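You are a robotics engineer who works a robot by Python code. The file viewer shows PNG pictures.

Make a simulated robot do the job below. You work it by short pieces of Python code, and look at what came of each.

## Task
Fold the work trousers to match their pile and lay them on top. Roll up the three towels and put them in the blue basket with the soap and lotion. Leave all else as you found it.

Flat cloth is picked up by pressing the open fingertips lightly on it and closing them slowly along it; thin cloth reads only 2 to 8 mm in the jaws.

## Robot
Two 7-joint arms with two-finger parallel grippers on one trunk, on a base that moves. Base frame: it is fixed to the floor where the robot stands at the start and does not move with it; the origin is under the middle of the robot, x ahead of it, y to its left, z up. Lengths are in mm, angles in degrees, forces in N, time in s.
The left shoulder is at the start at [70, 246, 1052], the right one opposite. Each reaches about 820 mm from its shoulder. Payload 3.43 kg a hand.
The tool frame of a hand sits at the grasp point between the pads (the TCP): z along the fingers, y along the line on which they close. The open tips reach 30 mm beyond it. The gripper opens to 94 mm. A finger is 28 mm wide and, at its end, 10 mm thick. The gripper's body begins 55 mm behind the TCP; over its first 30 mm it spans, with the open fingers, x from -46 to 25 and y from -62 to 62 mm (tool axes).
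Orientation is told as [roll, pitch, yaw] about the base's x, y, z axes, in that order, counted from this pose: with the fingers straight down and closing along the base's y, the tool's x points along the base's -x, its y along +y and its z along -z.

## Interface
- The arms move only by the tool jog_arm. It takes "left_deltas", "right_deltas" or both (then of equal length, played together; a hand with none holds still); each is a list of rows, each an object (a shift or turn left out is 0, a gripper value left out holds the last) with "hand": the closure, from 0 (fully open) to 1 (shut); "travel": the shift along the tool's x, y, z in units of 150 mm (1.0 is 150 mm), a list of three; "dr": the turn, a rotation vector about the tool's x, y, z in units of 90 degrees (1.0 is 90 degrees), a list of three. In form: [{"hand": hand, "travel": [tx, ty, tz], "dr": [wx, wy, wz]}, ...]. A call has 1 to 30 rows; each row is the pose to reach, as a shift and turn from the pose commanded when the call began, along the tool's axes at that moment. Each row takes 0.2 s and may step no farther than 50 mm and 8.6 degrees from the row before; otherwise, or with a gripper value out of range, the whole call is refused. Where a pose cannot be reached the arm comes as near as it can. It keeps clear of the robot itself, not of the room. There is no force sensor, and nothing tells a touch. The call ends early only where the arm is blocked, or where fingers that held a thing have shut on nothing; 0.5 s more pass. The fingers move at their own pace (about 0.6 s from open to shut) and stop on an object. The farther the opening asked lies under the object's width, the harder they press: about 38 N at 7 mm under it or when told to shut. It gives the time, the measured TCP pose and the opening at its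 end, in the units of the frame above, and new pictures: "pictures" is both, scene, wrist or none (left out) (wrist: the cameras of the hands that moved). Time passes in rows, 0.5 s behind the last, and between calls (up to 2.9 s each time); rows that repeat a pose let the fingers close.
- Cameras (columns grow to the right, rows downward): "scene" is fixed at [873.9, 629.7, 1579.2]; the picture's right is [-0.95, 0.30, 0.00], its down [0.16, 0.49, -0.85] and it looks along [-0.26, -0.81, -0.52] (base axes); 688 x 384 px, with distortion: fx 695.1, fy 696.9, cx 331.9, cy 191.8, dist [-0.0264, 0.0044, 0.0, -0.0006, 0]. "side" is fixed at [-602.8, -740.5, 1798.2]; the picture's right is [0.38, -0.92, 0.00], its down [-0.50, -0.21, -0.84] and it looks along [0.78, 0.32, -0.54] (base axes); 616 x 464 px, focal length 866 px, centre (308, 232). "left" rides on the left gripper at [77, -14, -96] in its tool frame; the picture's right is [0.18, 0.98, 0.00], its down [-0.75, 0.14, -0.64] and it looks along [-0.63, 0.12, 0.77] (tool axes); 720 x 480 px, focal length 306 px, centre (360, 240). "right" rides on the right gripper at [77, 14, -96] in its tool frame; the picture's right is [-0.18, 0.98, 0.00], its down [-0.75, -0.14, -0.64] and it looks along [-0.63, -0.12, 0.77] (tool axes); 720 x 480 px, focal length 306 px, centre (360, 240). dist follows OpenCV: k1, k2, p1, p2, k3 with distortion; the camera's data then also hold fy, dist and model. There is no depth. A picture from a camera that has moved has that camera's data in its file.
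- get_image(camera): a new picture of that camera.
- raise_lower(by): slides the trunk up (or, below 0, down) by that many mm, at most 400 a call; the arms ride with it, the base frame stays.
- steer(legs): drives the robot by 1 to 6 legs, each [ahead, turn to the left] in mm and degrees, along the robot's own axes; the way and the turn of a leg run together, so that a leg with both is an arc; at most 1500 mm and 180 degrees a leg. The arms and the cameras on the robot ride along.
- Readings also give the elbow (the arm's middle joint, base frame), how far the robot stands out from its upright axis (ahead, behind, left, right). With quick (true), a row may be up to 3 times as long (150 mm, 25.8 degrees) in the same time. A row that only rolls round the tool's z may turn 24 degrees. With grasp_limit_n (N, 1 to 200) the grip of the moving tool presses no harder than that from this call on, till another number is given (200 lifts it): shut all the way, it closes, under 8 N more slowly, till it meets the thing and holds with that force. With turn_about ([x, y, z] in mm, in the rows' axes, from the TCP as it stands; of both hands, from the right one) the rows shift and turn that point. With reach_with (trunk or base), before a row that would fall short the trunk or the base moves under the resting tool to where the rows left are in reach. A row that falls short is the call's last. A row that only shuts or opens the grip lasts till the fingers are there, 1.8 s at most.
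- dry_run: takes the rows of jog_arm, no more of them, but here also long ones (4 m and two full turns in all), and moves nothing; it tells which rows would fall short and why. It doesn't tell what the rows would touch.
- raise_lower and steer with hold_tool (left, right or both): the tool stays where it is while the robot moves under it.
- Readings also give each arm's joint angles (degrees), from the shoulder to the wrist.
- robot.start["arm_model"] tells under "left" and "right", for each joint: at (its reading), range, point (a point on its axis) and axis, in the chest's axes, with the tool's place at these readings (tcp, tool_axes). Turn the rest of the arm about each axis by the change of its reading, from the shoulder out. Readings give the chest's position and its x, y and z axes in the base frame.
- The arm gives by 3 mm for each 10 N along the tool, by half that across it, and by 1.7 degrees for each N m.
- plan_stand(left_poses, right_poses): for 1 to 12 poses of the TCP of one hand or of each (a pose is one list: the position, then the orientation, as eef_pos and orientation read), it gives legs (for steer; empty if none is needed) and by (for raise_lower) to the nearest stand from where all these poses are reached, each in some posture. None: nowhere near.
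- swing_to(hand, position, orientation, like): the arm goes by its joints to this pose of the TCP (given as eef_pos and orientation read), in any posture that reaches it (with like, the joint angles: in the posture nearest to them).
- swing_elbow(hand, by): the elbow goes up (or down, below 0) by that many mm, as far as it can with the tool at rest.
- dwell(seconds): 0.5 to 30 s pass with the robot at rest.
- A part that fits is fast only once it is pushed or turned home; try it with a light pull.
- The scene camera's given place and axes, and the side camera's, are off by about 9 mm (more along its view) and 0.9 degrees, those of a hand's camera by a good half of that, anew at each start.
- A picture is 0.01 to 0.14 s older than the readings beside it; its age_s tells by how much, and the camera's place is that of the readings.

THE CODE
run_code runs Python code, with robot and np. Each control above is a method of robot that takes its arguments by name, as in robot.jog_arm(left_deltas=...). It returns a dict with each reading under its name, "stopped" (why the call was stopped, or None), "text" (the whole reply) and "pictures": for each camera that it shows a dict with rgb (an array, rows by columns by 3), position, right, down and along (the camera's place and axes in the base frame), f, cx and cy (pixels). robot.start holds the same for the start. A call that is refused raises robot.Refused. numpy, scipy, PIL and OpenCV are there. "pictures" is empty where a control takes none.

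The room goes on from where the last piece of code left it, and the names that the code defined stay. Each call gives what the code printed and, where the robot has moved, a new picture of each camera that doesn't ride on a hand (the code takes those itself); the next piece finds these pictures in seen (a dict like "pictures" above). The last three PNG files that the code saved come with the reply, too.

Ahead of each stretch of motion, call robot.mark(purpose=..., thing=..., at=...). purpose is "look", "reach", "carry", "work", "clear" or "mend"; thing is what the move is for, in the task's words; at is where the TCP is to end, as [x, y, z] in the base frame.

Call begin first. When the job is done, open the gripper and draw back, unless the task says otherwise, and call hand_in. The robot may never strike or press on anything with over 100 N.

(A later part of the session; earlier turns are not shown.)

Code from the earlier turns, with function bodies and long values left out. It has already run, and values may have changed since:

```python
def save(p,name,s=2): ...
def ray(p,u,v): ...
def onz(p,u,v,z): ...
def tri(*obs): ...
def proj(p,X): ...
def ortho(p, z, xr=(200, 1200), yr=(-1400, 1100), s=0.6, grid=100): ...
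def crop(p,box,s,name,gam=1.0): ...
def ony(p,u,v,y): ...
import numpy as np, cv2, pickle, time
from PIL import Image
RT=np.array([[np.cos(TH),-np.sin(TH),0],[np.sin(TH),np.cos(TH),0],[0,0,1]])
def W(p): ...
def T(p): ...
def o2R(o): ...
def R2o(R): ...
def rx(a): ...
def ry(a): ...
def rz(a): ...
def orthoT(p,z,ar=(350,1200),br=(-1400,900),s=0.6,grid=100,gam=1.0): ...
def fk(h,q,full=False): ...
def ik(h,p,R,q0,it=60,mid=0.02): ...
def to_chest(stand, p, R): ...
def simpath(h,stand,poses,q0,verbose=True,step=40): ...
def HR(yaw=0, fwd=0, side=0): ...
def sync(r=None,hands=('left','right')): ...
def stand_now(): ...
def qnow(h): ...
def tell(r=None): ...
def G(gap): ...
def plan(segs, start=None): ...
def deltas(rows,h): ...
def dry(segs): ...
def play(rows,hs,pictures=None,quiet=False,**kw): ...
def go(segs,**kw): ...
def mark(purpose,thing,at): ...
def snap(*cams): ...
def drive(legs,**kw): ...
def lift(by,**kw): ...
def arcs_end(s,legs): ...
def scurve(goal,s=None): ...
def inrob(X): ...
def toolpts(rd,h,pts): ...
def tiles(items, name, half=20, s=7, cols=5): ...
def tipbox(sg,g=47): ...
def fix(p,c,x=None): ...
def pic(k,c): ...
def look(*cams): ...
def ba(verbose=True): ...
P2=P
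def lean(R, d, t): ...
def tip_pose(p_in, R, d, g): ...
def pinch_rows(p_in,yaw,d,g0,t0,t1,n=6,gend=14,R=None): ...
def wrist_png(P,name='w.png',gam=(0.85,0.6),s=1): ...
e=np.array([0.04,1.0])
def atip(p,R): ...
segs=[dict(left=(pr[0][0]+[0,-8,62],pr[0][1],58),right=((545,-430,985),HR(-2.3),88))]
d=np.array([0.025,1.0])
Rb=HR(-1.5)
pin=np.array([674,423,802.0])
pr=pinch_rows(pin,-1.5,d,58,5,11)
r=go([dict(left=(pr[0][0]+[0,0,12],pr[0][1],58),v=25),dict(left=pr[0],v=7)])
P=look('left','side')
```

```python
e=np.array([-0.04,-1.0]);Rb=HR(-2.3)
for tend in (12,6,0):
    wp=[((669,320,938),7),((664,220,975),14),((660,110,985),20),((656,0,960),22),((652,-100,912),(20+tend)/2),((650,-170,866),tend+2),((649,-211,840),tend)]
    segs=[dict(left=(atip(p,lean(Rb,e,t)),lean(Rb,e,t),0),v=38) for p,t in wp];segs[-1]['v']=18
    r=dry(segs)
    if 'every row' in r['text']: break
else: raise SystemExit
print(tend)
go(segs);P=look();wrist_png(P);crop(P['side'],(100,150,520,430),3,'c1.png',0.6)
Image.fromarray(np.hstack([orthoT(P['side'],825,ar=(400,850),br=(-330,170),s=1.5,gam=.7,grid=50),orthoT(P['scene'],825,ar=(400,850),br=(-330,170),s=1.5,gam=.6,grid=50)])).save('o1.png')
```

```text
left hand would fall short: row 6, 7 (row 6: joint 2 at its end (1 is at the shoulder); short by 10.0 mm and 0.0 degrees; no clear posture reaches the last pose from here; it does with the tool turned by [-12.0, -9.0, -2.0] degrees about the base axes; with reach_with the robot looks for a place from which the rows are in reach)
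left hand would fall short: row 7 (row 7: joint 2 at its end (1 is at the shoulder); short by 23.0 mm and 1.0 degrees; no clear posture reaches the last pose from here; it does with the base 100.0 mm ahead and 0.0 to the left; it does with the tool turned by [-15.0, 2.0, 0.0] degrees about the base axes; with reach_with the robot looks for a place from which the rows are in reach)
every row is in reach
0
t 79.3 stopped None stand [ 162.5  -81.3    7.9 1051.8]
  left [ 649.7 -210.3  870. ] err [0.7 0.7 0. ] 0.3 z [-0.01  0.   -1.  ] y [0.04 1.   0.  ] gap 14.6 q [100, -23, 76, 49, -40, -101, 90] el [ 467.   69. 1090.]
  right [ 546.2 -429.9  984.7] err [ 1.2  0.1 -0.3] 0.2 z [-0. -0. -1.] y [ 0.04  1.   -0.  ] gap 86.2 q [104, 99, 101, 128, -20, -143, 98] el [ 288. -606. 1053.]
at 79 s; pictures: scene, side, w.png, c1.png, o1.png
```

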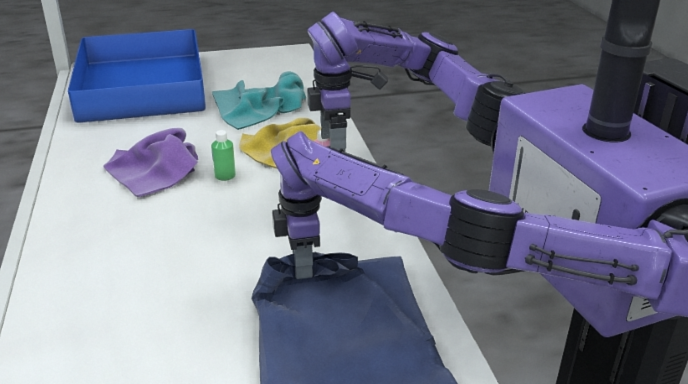

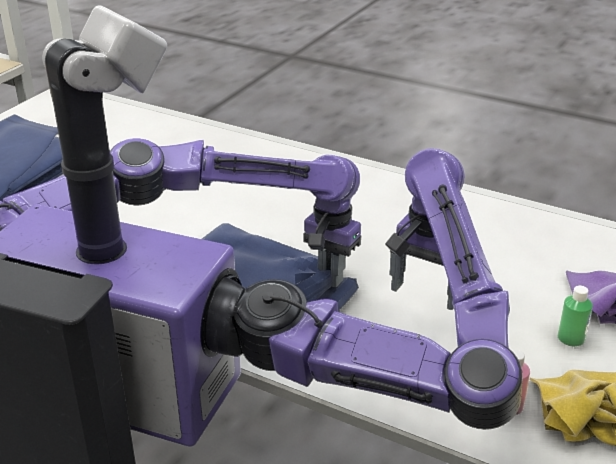

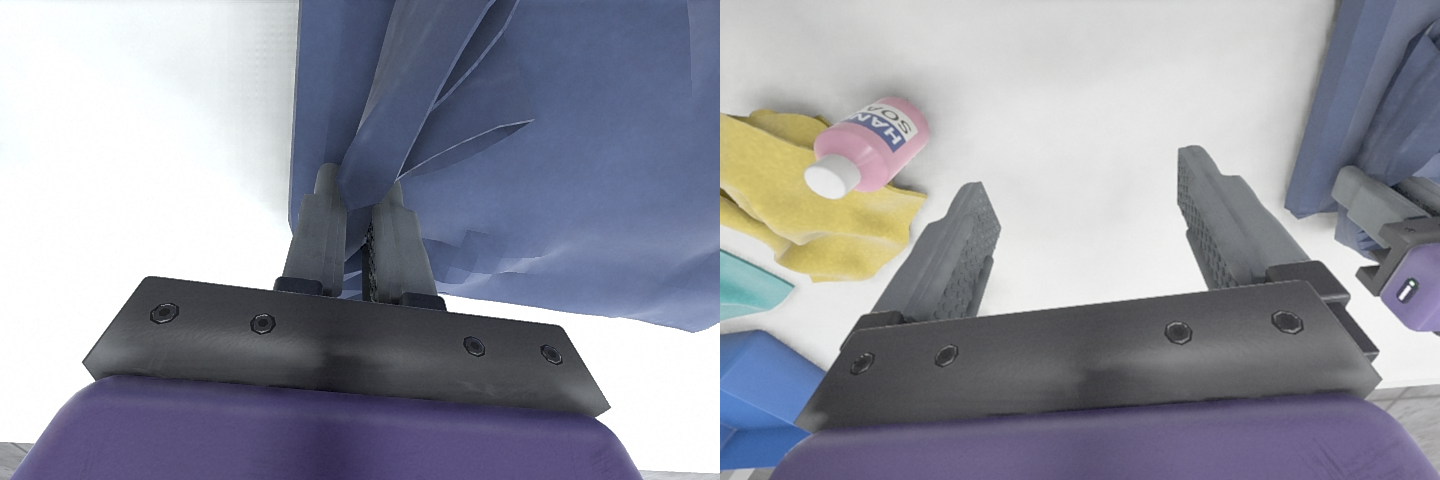

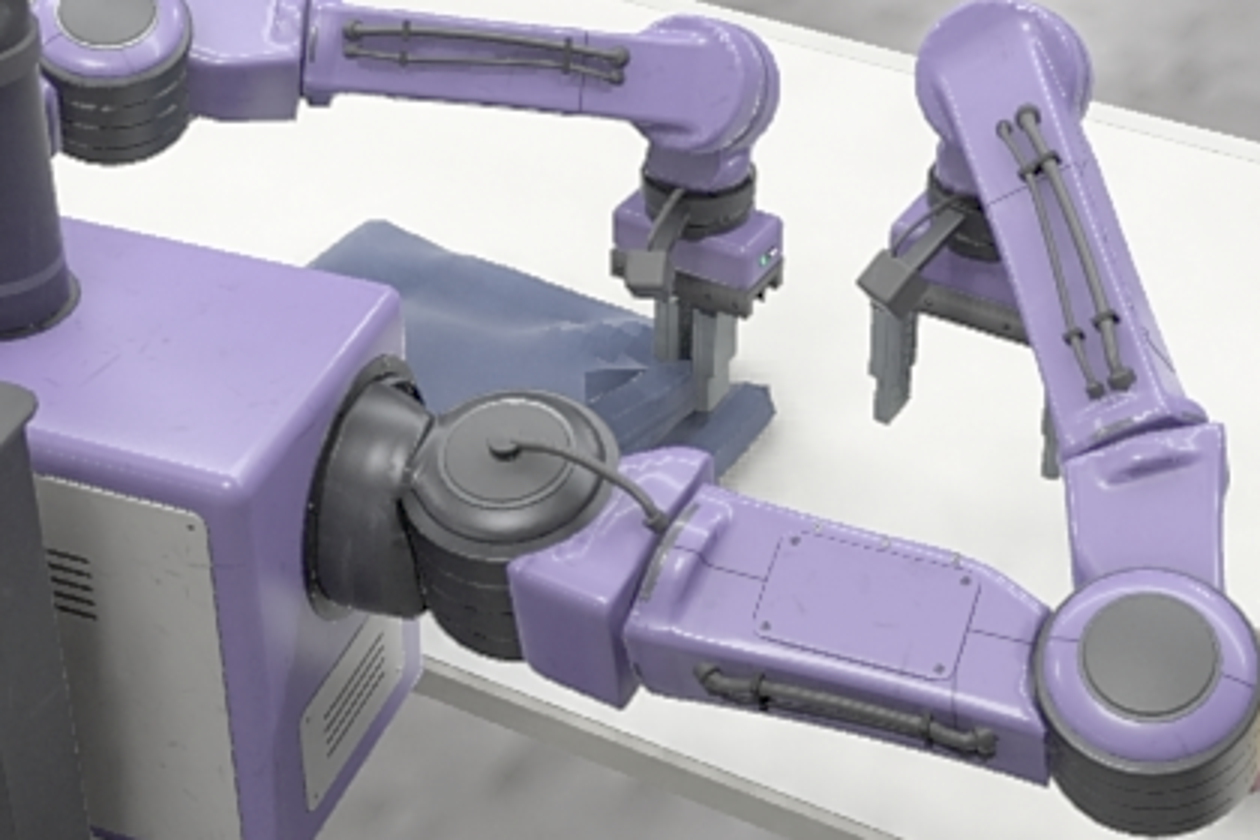

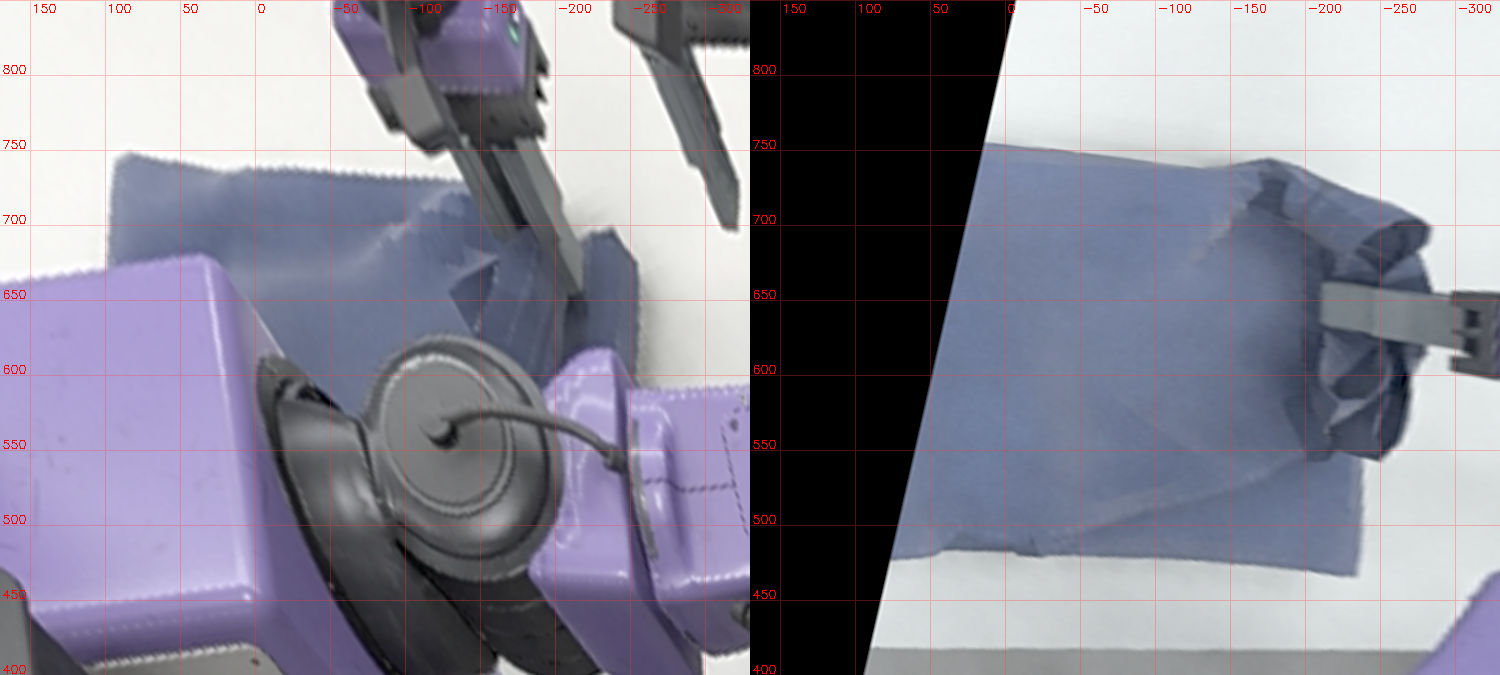

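```python
def ironpose(p,t,g): 
    R=lean(Rb,-e,t);return (tip_pose(p,R,e,g),R,g)
mark('work','work trousers: smooth the waistband down',(647,-281,868))
segs=[dict(left=ironpose((650,-178,838),3,48),n=2),dict(left=ironpose((651,-152,825),10,80),n=3),
 dict(left=ironpose((649,-205,826),18,70),v=18),dict(left=ironpose((647,-258,830),27,60),v=18),dict(left=ironpose((645,-250,890),27,60),v=30),
 dict(left=((600,120,960),HR(-2.3),60),v=46)]
r=dry(segs);assert 'every row' in r['text']
go(segs);P=look();wrist_png(P);crop(P['side'],(150,180,450,380),4,'c1.png',0.6)
Image.fromarray(np.hstack([orthoT(P['side'],825,ar=(400,850),br=(-330,170),s=1.5,gam=.7,grid=50),orthoT(P['scene'],825,ar=(400,850),br=(-330,170),s=1.5,gam=.6,grid=50)])).save('o1.png')
```

```text
every row is in reach
t 85.1 stopped None stand [ 162.4  -81.5    7.9 1052.2]
  left [600.7 120.3 960. ] err [0.7 0.3 0. ] 0.3 z [-0.  0. -1.] y [0.04 1.   0.  ] gap 59.7 q [115, 43, 78, 108, -36, -109, 87] el [ 384.  376. 1144.]
  right [ 546.1 -430.1  984.6] err [ 1.1 -0.1 -0.4] 0.2 z [-0. -0. -1.] y [ 0.04  1.   -0.  ] gap 86.2 q [104, 99, 101, 128, -20, -143, 98] el [ 288. -606. 1054.]
at 85 s; pictures: scene, side, w.png, c1.png, o1.png
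```

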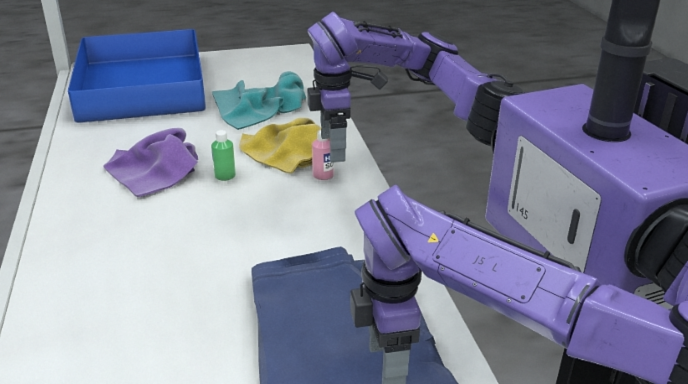

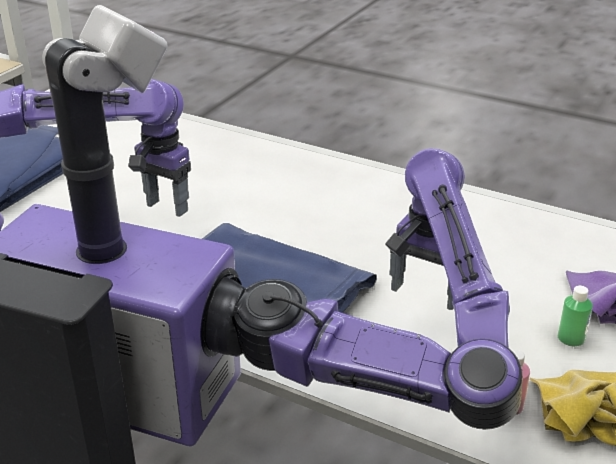

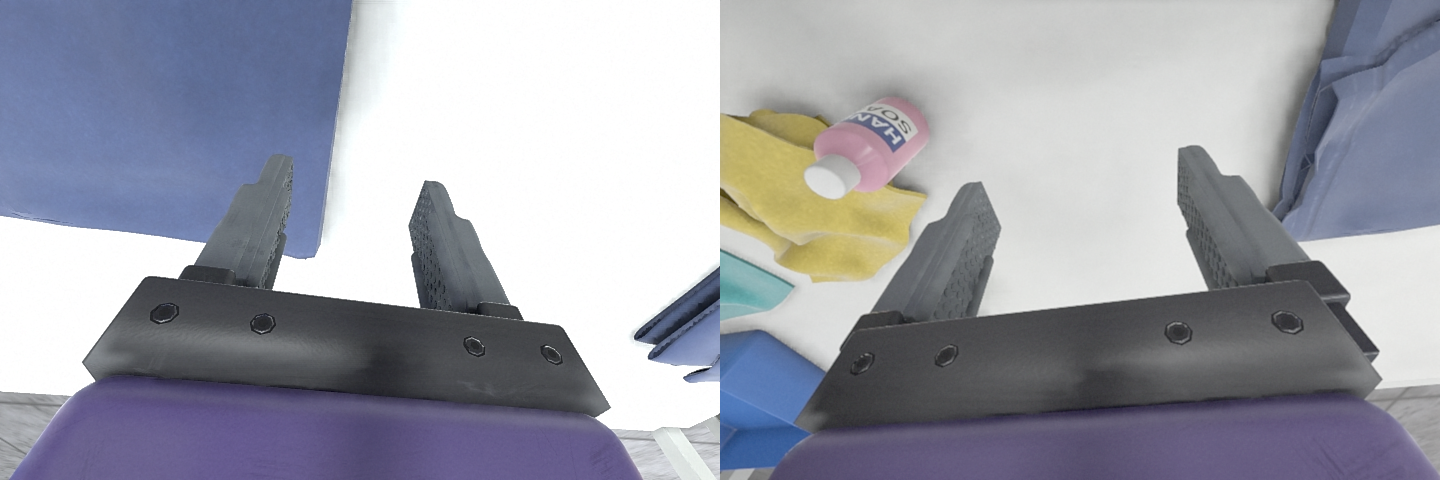

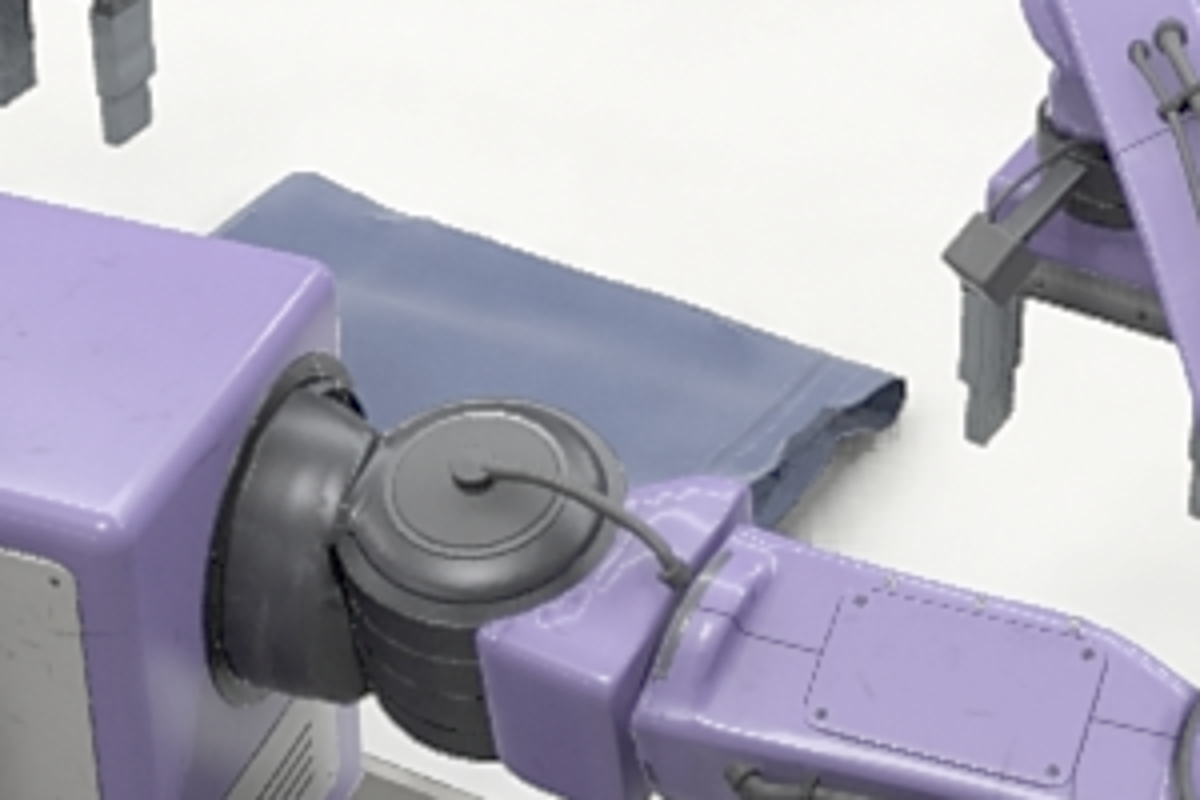

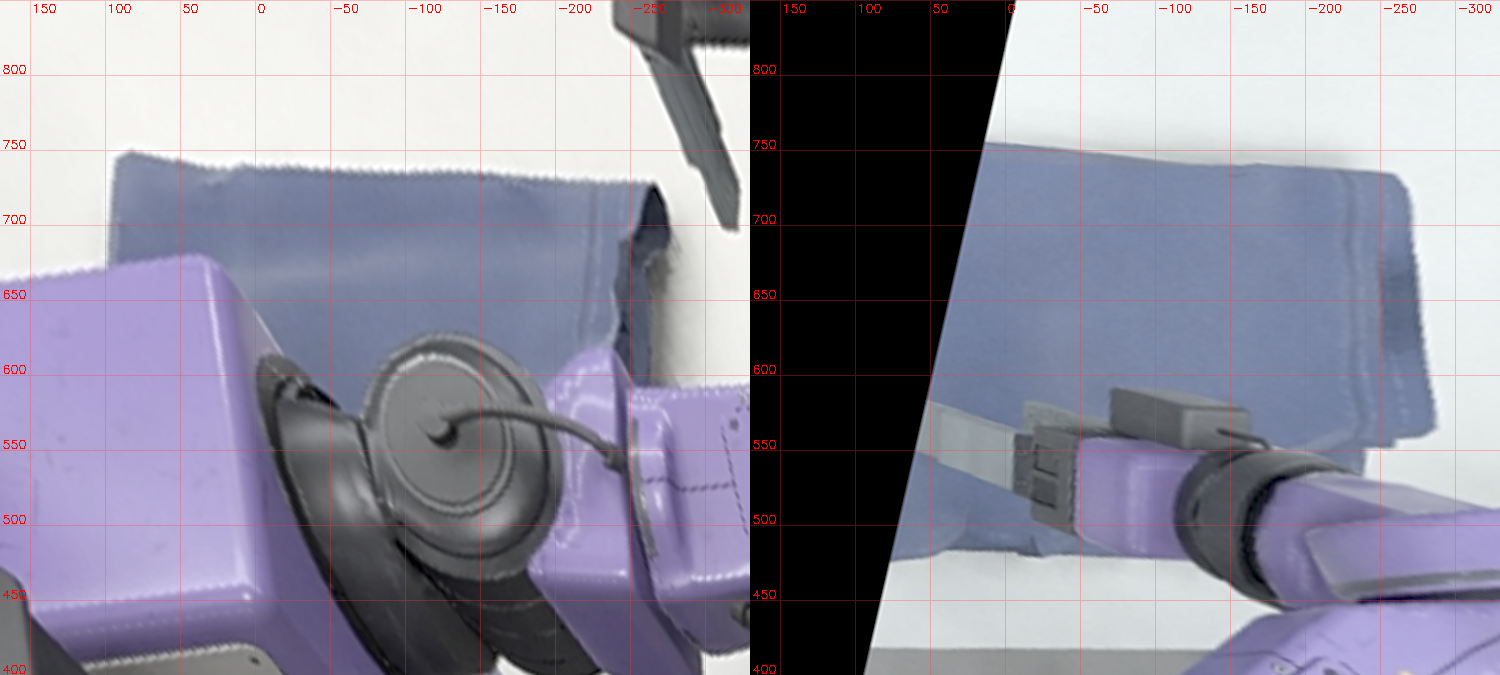

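```python
L2=P2['left']
for nm,uv in [('rack leg',(658,261)),('rack leg2',(706,233))]: print(nm,T(onz(L2,*uv,0)).round())
print('table corner',T(onz(L2,444,291,800)).round(),T(onz(L2,101,244,800)).round())
# pile corners from two views
print('far fold corner top',tri((L2,180+152/5,85+172/5),(P2['side'],83.3,146.6)),)
for nm,a,b in [('waist corner',(L2,180+58/5,85+445/5),(P2['side'],65.8,130.5)),('far fold top pair',(L2,180+152/5,85+175/5),(P2['side'],83.3,146.6)),('far fold low pair',(L2,180+222/5,85+88/5),(P2['side'],85.5,158.3))]:
    X,e_=tri(a,b);print(nm,T(X).round(),e_)
for nm,uv,z in [('near right top',(180+1457/5,85+405/5),835),('near right low',(180+1476/5,85+372/5),815),('near left',(180+1170/5,85+910/5),835),('left edge',(180+600/5,85+880/5),830)]: print(nm,T(onz(L2,*uv,z)).round())
crop(P['right'],(520,0,720,280),4,'c1.png',0.45)
st=stand_now()
ok,q=simpath('right',st,[((605,-238,850),lean(HR(-2.3),(0,-1),15)),((605,-170,980),HR(-2.3)),((605,-100,1060),HR(-2.3))],qnow('right'))
st=(st[0],st[1],st[2],1190)
ok,q=simpath('right',st,[((605,-100,1198),HR(-2.3)),((590,-230,1198),HR(5))],q)
st=(258,380,78,1190)
ok,q=simpath('right',st,[((550,713,1190),HR(90)),((680,713,1130),HR(90)),((780,713,1020),HR(90)),((835,713,895),lean(HR(90),(1,0),10)),((920,713,895),lean(HR(90),(1,0),-10))],q)
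```

```text
rack leg [-1400.  1570.     0.]
rack leg2 [-1402.  1285.     0.]
table corner [404. 952. 800.] [1160.  944.  800.]
far fold corner top (array([921.3, 483. , 831.3]), [1.1, 1.1])
waist corner [906. 667. 836.] [1.2, 1.2]
far fold top pair [866. 578. 831.] [1.4, 1.4]
far fold low pair [855. 566. 807.] [1.4, 1.4]
near right top [531. 572. 835.]
near right low [520. 574. 815.]
near left [527. 820. 835.]
left edge [747. 861. 830.]
right [ 605 -238  850] worst 0.0 end 0.0 0.0 [ 96.  72.  80. 125. -58. -86.  87.] elbow [ 417. -564. 1060.]
right [ 605 -170  980] worst 0.0 end 0.0 0.0 [ 120.   48.   78.  115.  -32. -111.  111.] elbow [ 482. -482. 1154.]
right [ 605 -100 1060] worst 0.0 end 0.0 0.0 [ 130.   31.   77.  100.  -18. -114.  113.] elbow [ 486. -412. 1216.]
right [ 605 -100 1198] worst 0.0 end 0.0 0.0 [ 131.   31.   76.  100.  -18. -113.  112.] elbow [ 484. -412. 1357.]
right [ 590 -230 1198] worst 0.0 end 0.0 0.0 [ 138.   55.   71.  114.  -15. -122.  102.] elbow [ 428. -517. 1323.]
right [ 550  713 1190] worst 0.0 end 0.0 0.0 [ 136.   60.   73.  119.  -15. -124.   90.] elbow [ 770.  470. 1307.]
right [ 680  713 1130] worst 0.0 end 0.0 0.0 [ 130.   78.   69.  117.  -28. -129.   73.] elbow [ 800.  411. 1237.]
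right [ 780  713 1020] worst 0.0 end 0.0 0.0 [ 117.   87.   65.  109.  -51. -112.   46.] elbow [ 804.  378. 1198.]
right [835 713 895] worst 0.0 end 0.0 0.0 [104.  82.  57.  89. -52. -86.  16.] elbow [ 804.  401. 1190.]
right [920 713 895] worst 0.0 end 0.0 0.0 [104.  81.  56.  85. -73. -82.  17.] elbow [ 804.  406. 1191.]
at 85 s; pictures: c1.png
```

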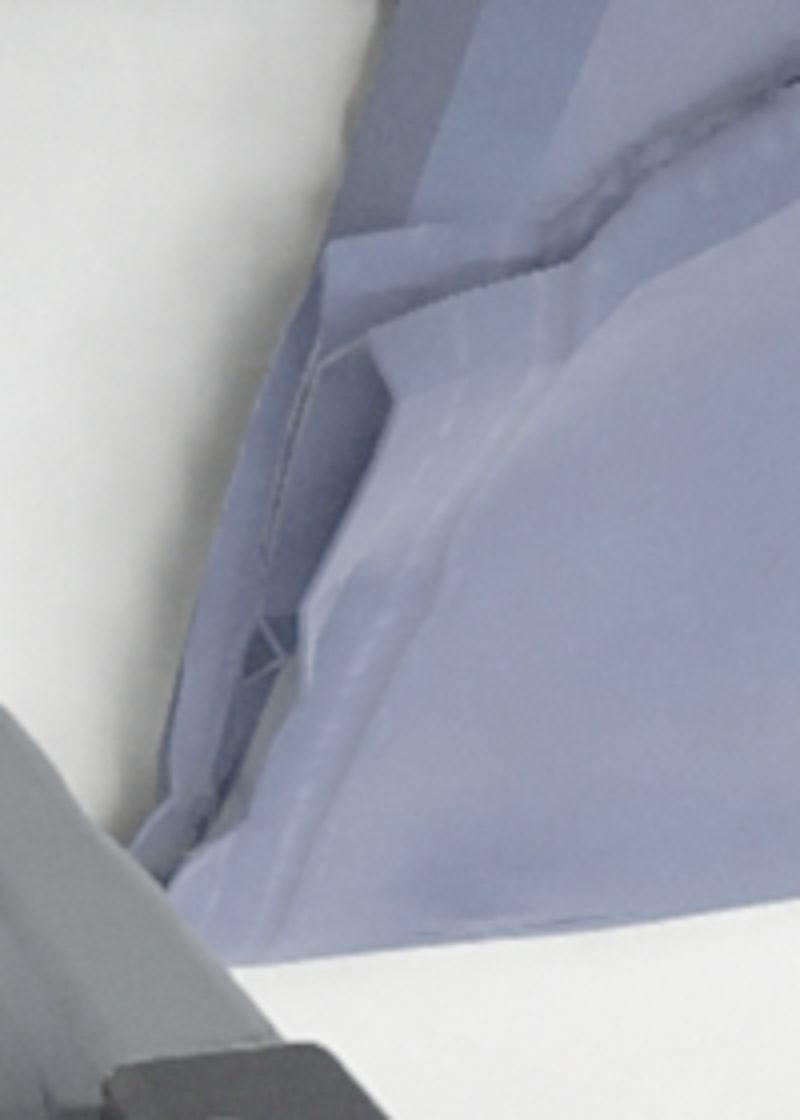

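```python
d=np.array([-0.04,-1.0]);Rb=HR(-2.3)
pin=np.array([612,-186,814.0]);pr=pinch_rows(pin,-2.3,d,84,11,17,n=7,gend=30)
mark('reach','folded work trousers: waist end',pr[0][0])
segs=[dict(right=(pr[0][0]+[-8,-5,60],pr[0][1],84),left=((520,290,1000),HR(0),60))]
r=dry(segs);assert 'every row' in r['text']
go(segs);P=look();wrist_png(P)
Image.fromarray(np.hstack([orthoT(P['right'],z,ar=(480,780),br=(-350,-100),s=2.6,gam=.5,grid=25) for z in(812,828)])).save('o1.png')
```

```text
every row is in reach
t 87.8 stopped None stand [ 162.4  -81.4    7.9 1050.9]
  left [521.1 290.4 999.6] err [ 1.1  0.4 -0.4] 0.4 z [-0.01 -0.   -1.  ] y [ 0.  1. -0.] gap 59.7 q [127, 76, 74, 118, -25, -130, 82] el [ 242.  455. 1104.]
  right [ 602.6 -237.8  895. ] err [ 0.4  0.1 -0.4] 0.0 z [ 0.01  0.19 -0.98] y [0.04 0.98 0.19] gap 83.4 q [93, 70, 92, 126, -50, -101, 97] el [ 425. -559. 1059.]
at 88 s; pictures: scene, side, w.png, o1.png
```

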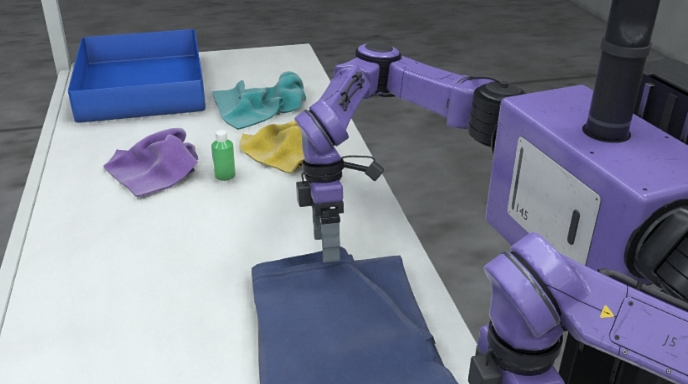

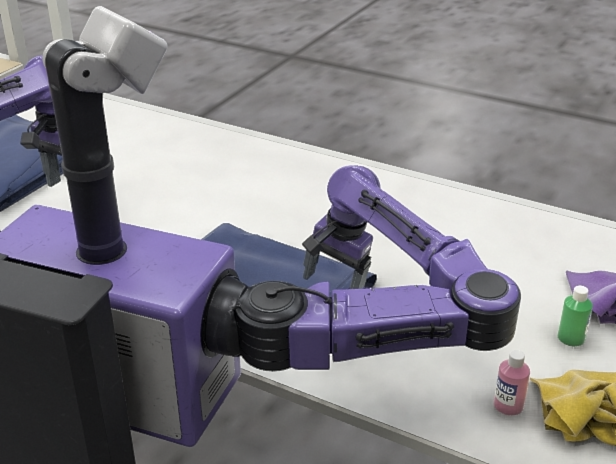

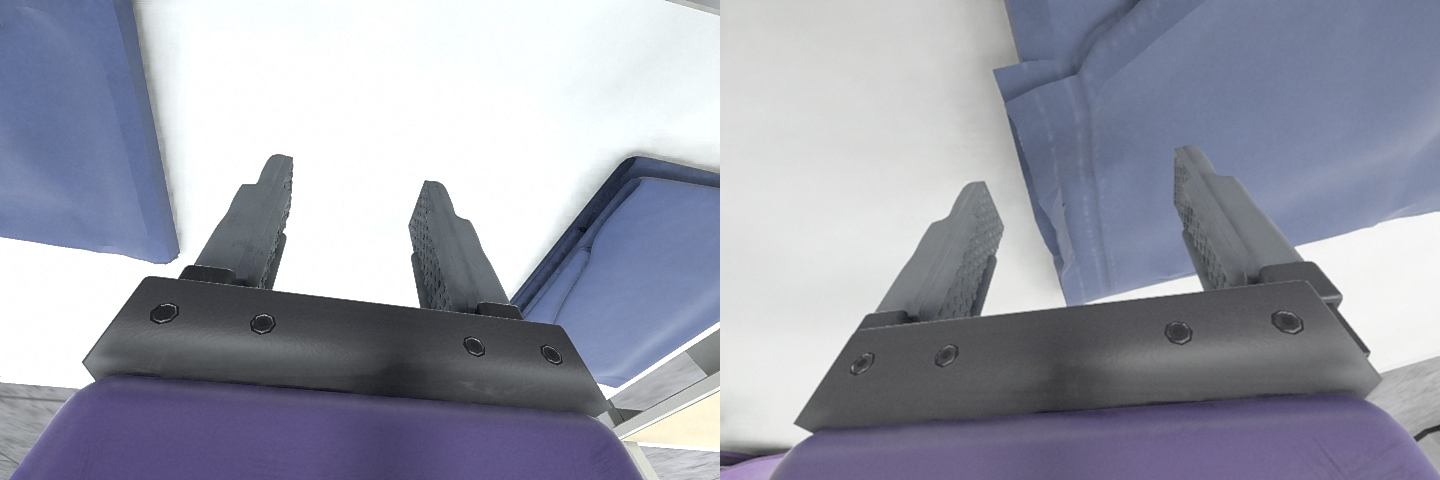

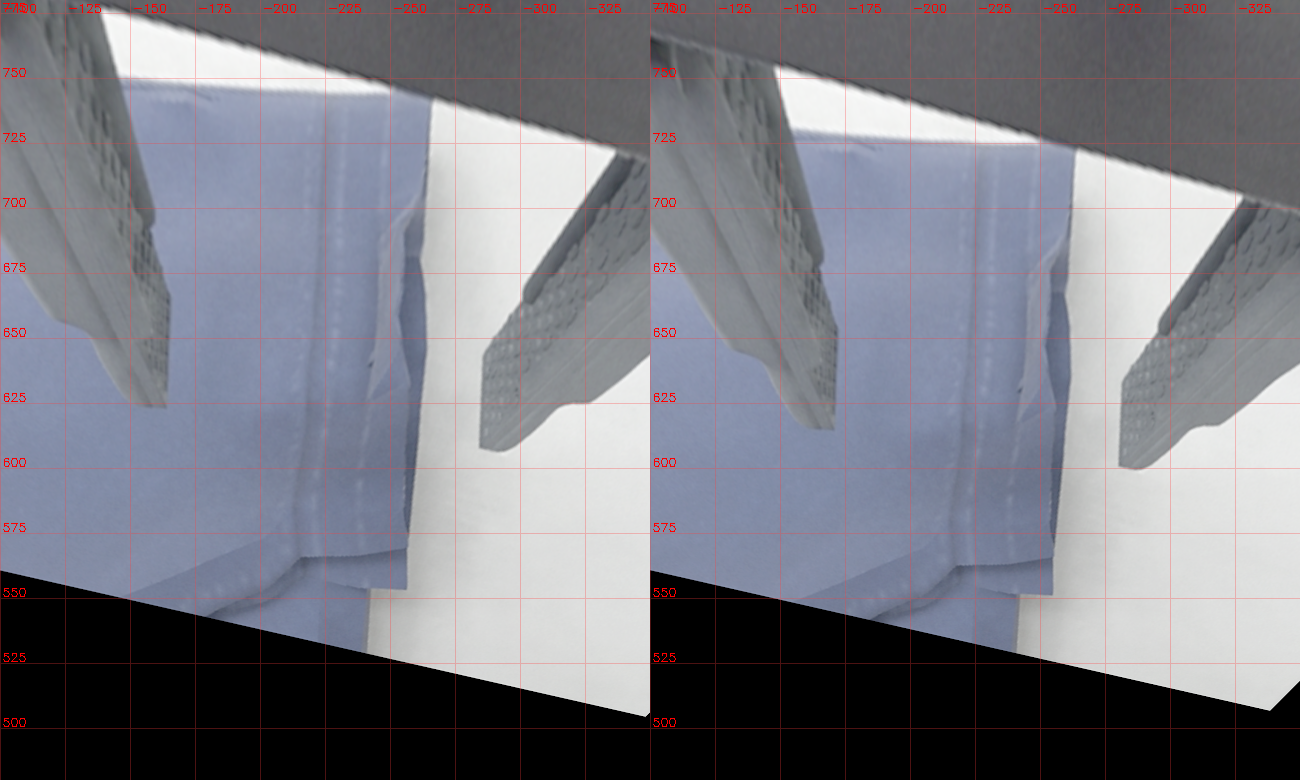

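```python
pin=np.array([614,-177,813.0]);pr=pinch_rows(pin,-2.3,d,90,10.5,18,n=8,gend=30)
r=go([dict(right=(pr[0][0]+[0,0,25],pr[0][1],90),v=25),dict(right=pr[0],v=8)])
print('inner tip z',(T(r['right_eef_pos'])+RT.T@o2R(r['right_orientation'])@np.array([0,45,30.])).round(1))
mark('carry','folded work trousers to their pile',(610,-170,930))
go([dict(right=x) for x in pr[1:]]+[dict(right=(None,None,0),n=2),
   dict(right=(atip((614,-184,845),lean(Rb,d,12)),lean(Rb,d,12),0),v=15),dict(right=(atip((615,-165,900),lean(Rb,d,4)),lean(Rb,d,4),0),v=25)])
P=look('right','side','scene','left');wrist_png(P);crop(P['side'],(150,180,450,380),4,'c1.png',0.6);crop(P['scene'],(200,180,480,384),4,'c2.png',0.6)
```

```text
t 89.4 stopped None stand [ 161.1  -80.7    7.9 1051.9]
  left [520.  290.7 999.8] err [-0.   0.7 -0.2] 0.3 z [-0. -0. -1.] y [ 0.  1. -0.] gap 59.7 q [127, 76, 74, 119, -25, -130, 82] el [ 242.  455. 1104.]
  right [ 613.2 -226.3  839.4] err [1.2 0.3 5.1] 0.4 z [ 0.01  0.18 -0.98] y [0.04 0.98 0.18] gap 90.1 q [86, 67, 90, 123, -61, -94, 94] el [ 441. -548. 1042.]
inner tip z [ 615.2 -176.8  817.8]
t 93.3 stopped None stand [ 162.5  -81.3    7.9 1052.4]
  left [521.1 290.3 999.5] err [ 1.1  0.3 -0.5] 0.4 z [-0.01 -0.   -1.  ] y [ 0.  1. -0.] gap 59.7 q [127, 76, 74, 119, -25, -130, 82] el [ 242.  455. 1105.]
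  right [ 615.6 -166.7  929.6] err [ 0.7  0.4 -0.3] 0.2 z [ 0.    0.07 -1.  ] y [0.04 1.   0.07] gap 17.6 q [100, 51, 90, 116, -44, -110, 112] el [ 494. -491. 1089.]
at 93 s; pictures: scene, side, w.png, c1.png, c2.png
```

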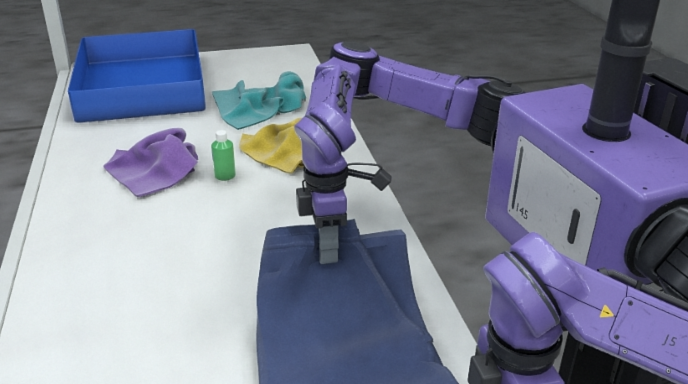

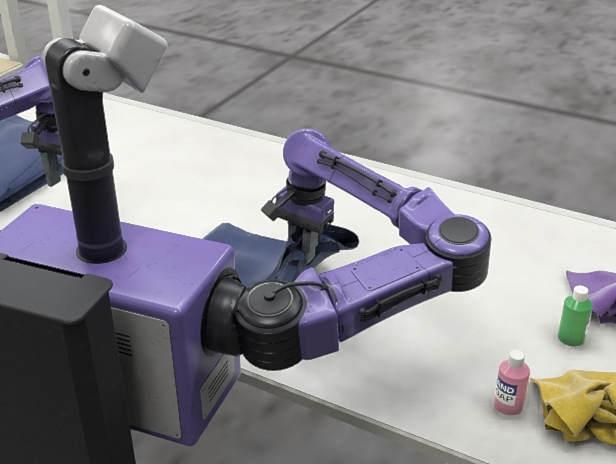

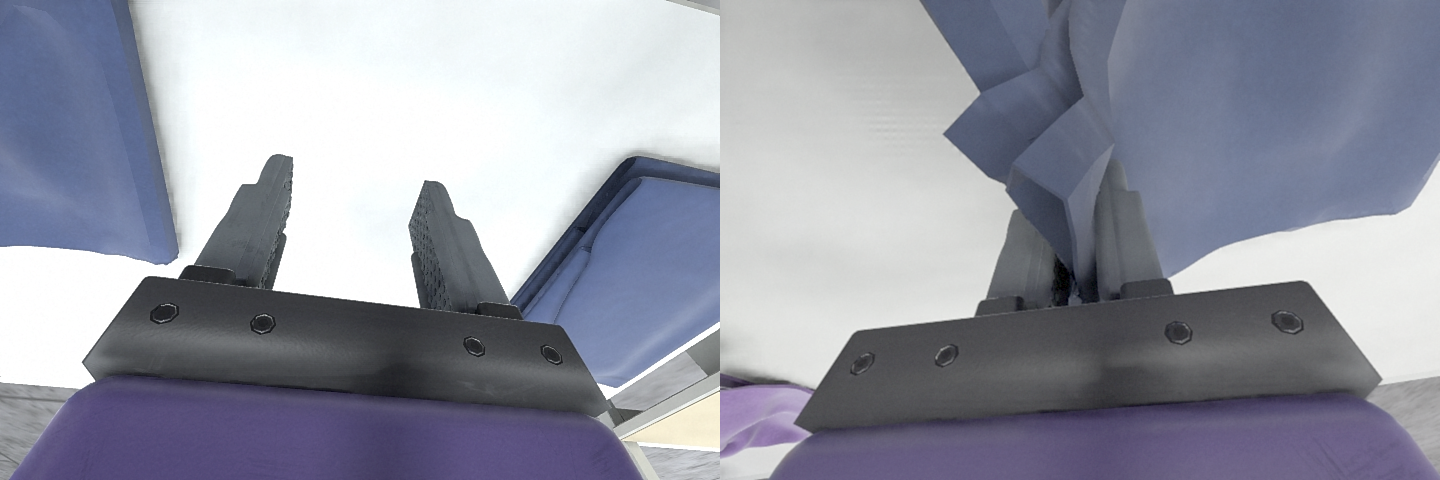

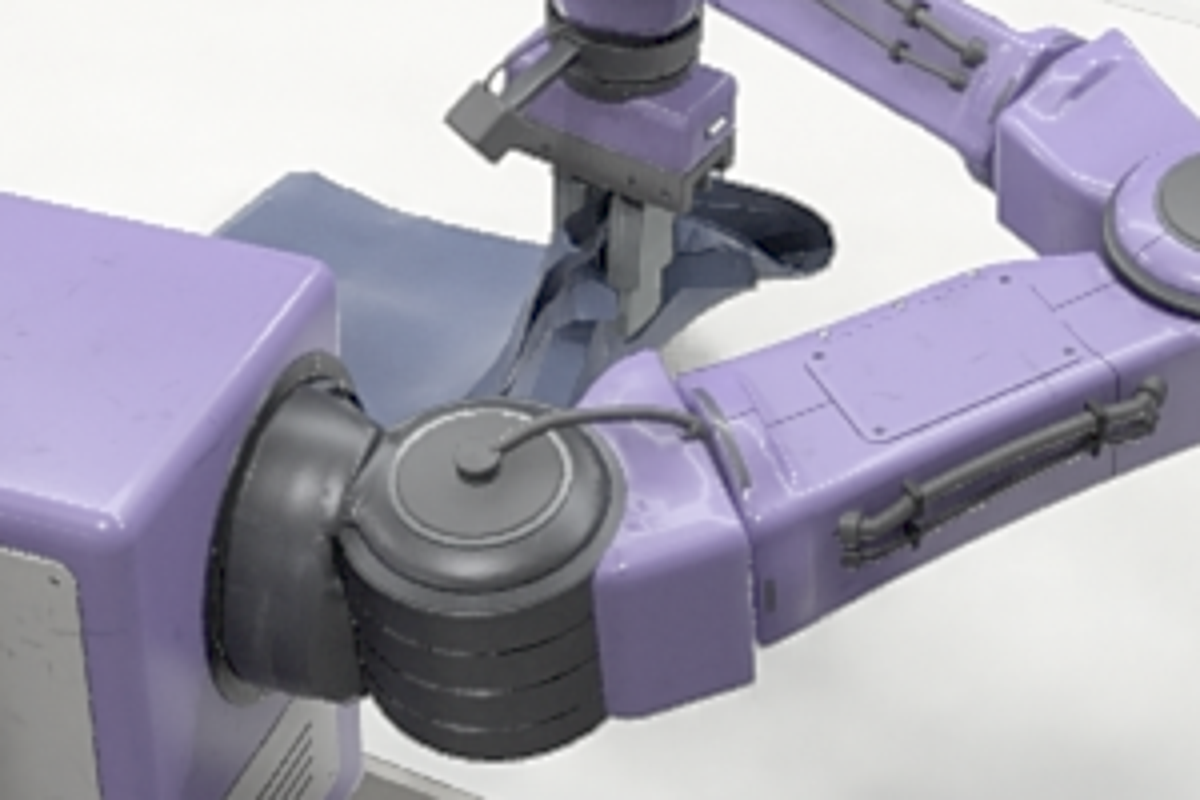

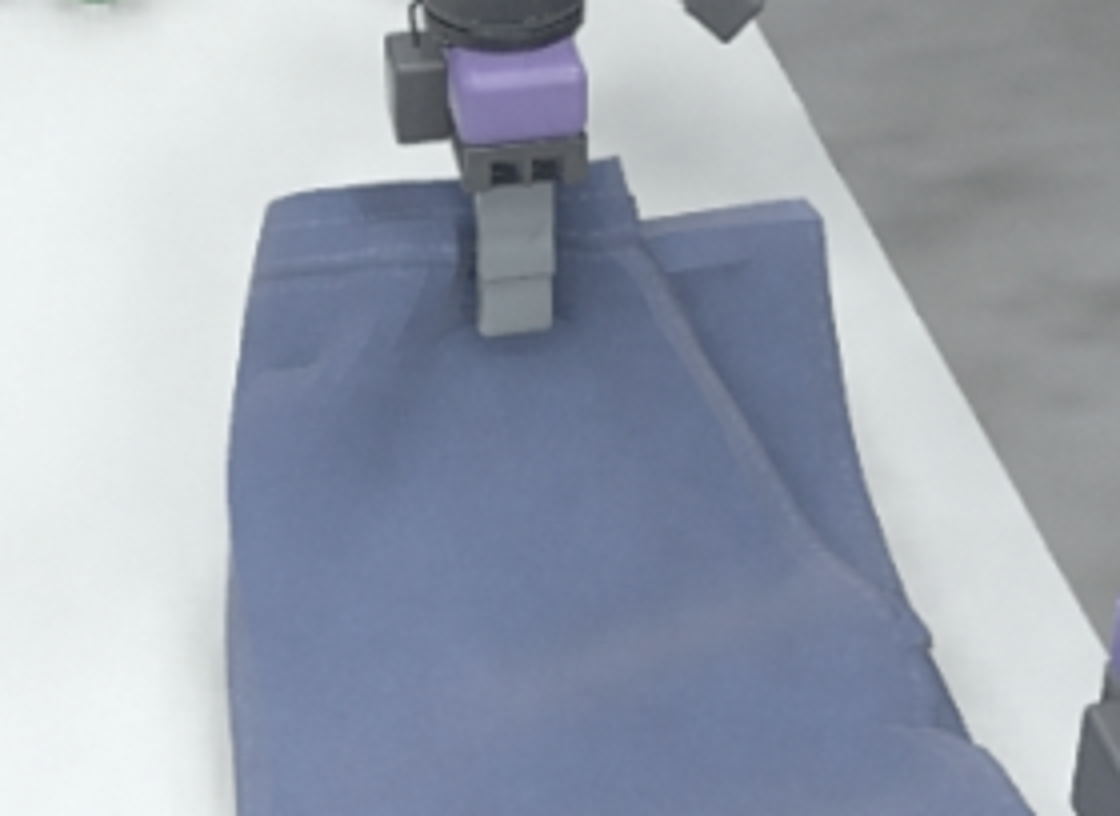

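```python
mark('carry','folded work trousers to their pile',(545,713,1200))
go([dict(right=((605,-165,1000),HR(0),0),left=((480,300,990),HR(0),60),v=35),dict(right=((585,-205,1075),HR(10),0),v=35)],quiet=True)
lift(130)
P=look();wrist_png(P);crop(P['side'],(200,50,500,380),3,'c1.png',0.6);crop(P['scene'],(200,50,480,384),3,'c2.png',0.6)
```

```text
t 97.4 stopped None stand [ 162.5  -81.5    7.9 1181.6]
  left [ 480.8  300.7 1119.4] err [0. 0. 0.] 0.0 z [-0.01 -0.   -1.  ] y [ 0.  1. -0.] gap 59.7 q [130, 85, 73, 126, -23, -135, 85] el [ 205.  462. 1209.]
  right [ 586.5 -204.7 1204. ] err [0. 0. 0.] 0.0 z [-0. -0. -1.] y [-0.17  0.99 -0.  ] gap 17.3 q [122, 52, 91, 112, -11, -134, 112] el [ 465. -499. 1289.]
at 98 s; pictures: scene, side, w.png, c1.png, c2.png
```

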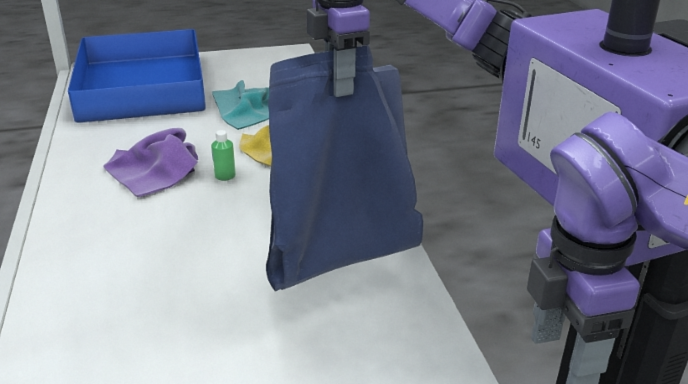

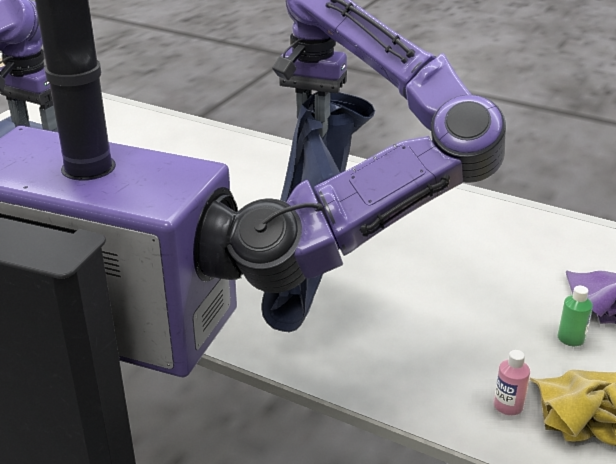

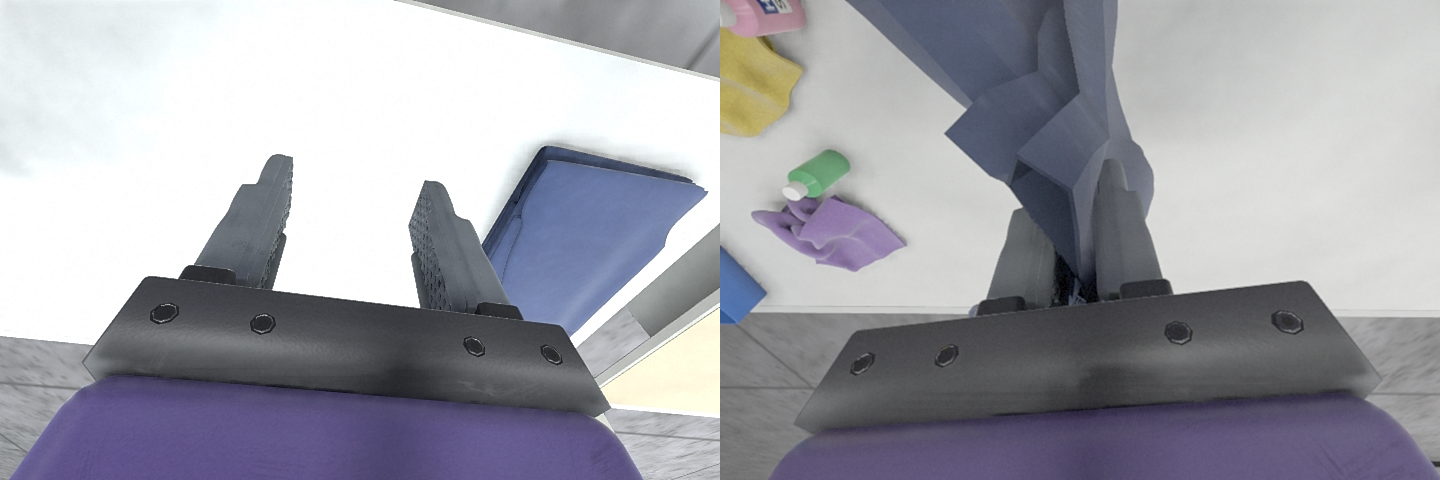

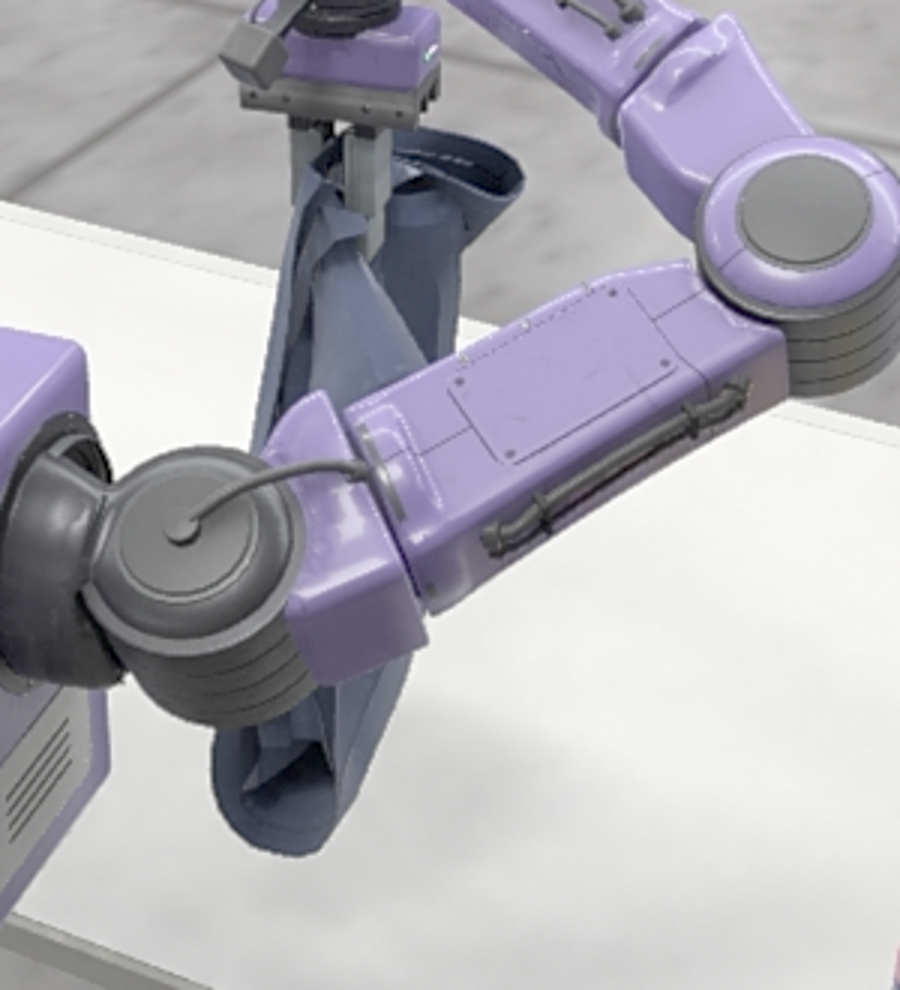

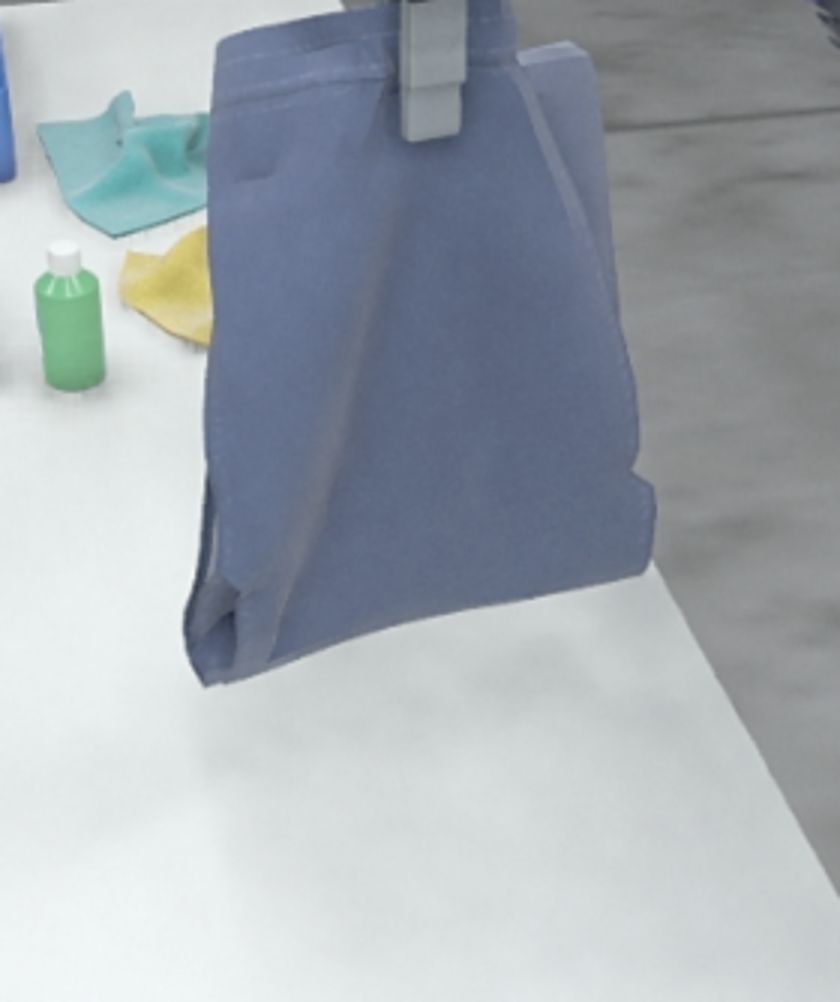

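```python
X,e_=tri((P['side'],284,328),(P['scene'],418,246));print(T(X).round(),e_)
print([T(onz(P['scene'],271,288,z)).round() for z in(890,900,910)])
drive([[0,70.1],[448,0]])
P=look();wrist_png(P);crop(P['side'],(0,0,250,300),4,'c1.png',0.6)
```

```text
[ 450. -214.  867.] [9.1, 9.1]
[array([ 717., -119.,  890.]), array([ 718., -106.,  900.]), array([720., -94., 910.])]
t 106.7 stopped None stand [ 259.4  354.6   77.5 1181.4]
  left [  13.3  786.3 1120.7] err [0. 0. 0.] 0.0 z [ 0.  0. -1.] y [-0.94  0.35  0.  ] gap 59.7 q [130, 85, 73, 126, -23, -135, 86] el [-234.  585. 1209.]
  right [ 523.1  708.4 1205.7] err [0. 0. 0.] 0.0 z [ 0. -0. -1.] y [-0.98  0.18 -0.  ] gap 12.0 q [122, 52, 90, 112, -11, -135, 112] el [ 756.  493. 1290.]
at 107 s; pictures: scene, side, w.png, c1.png
```

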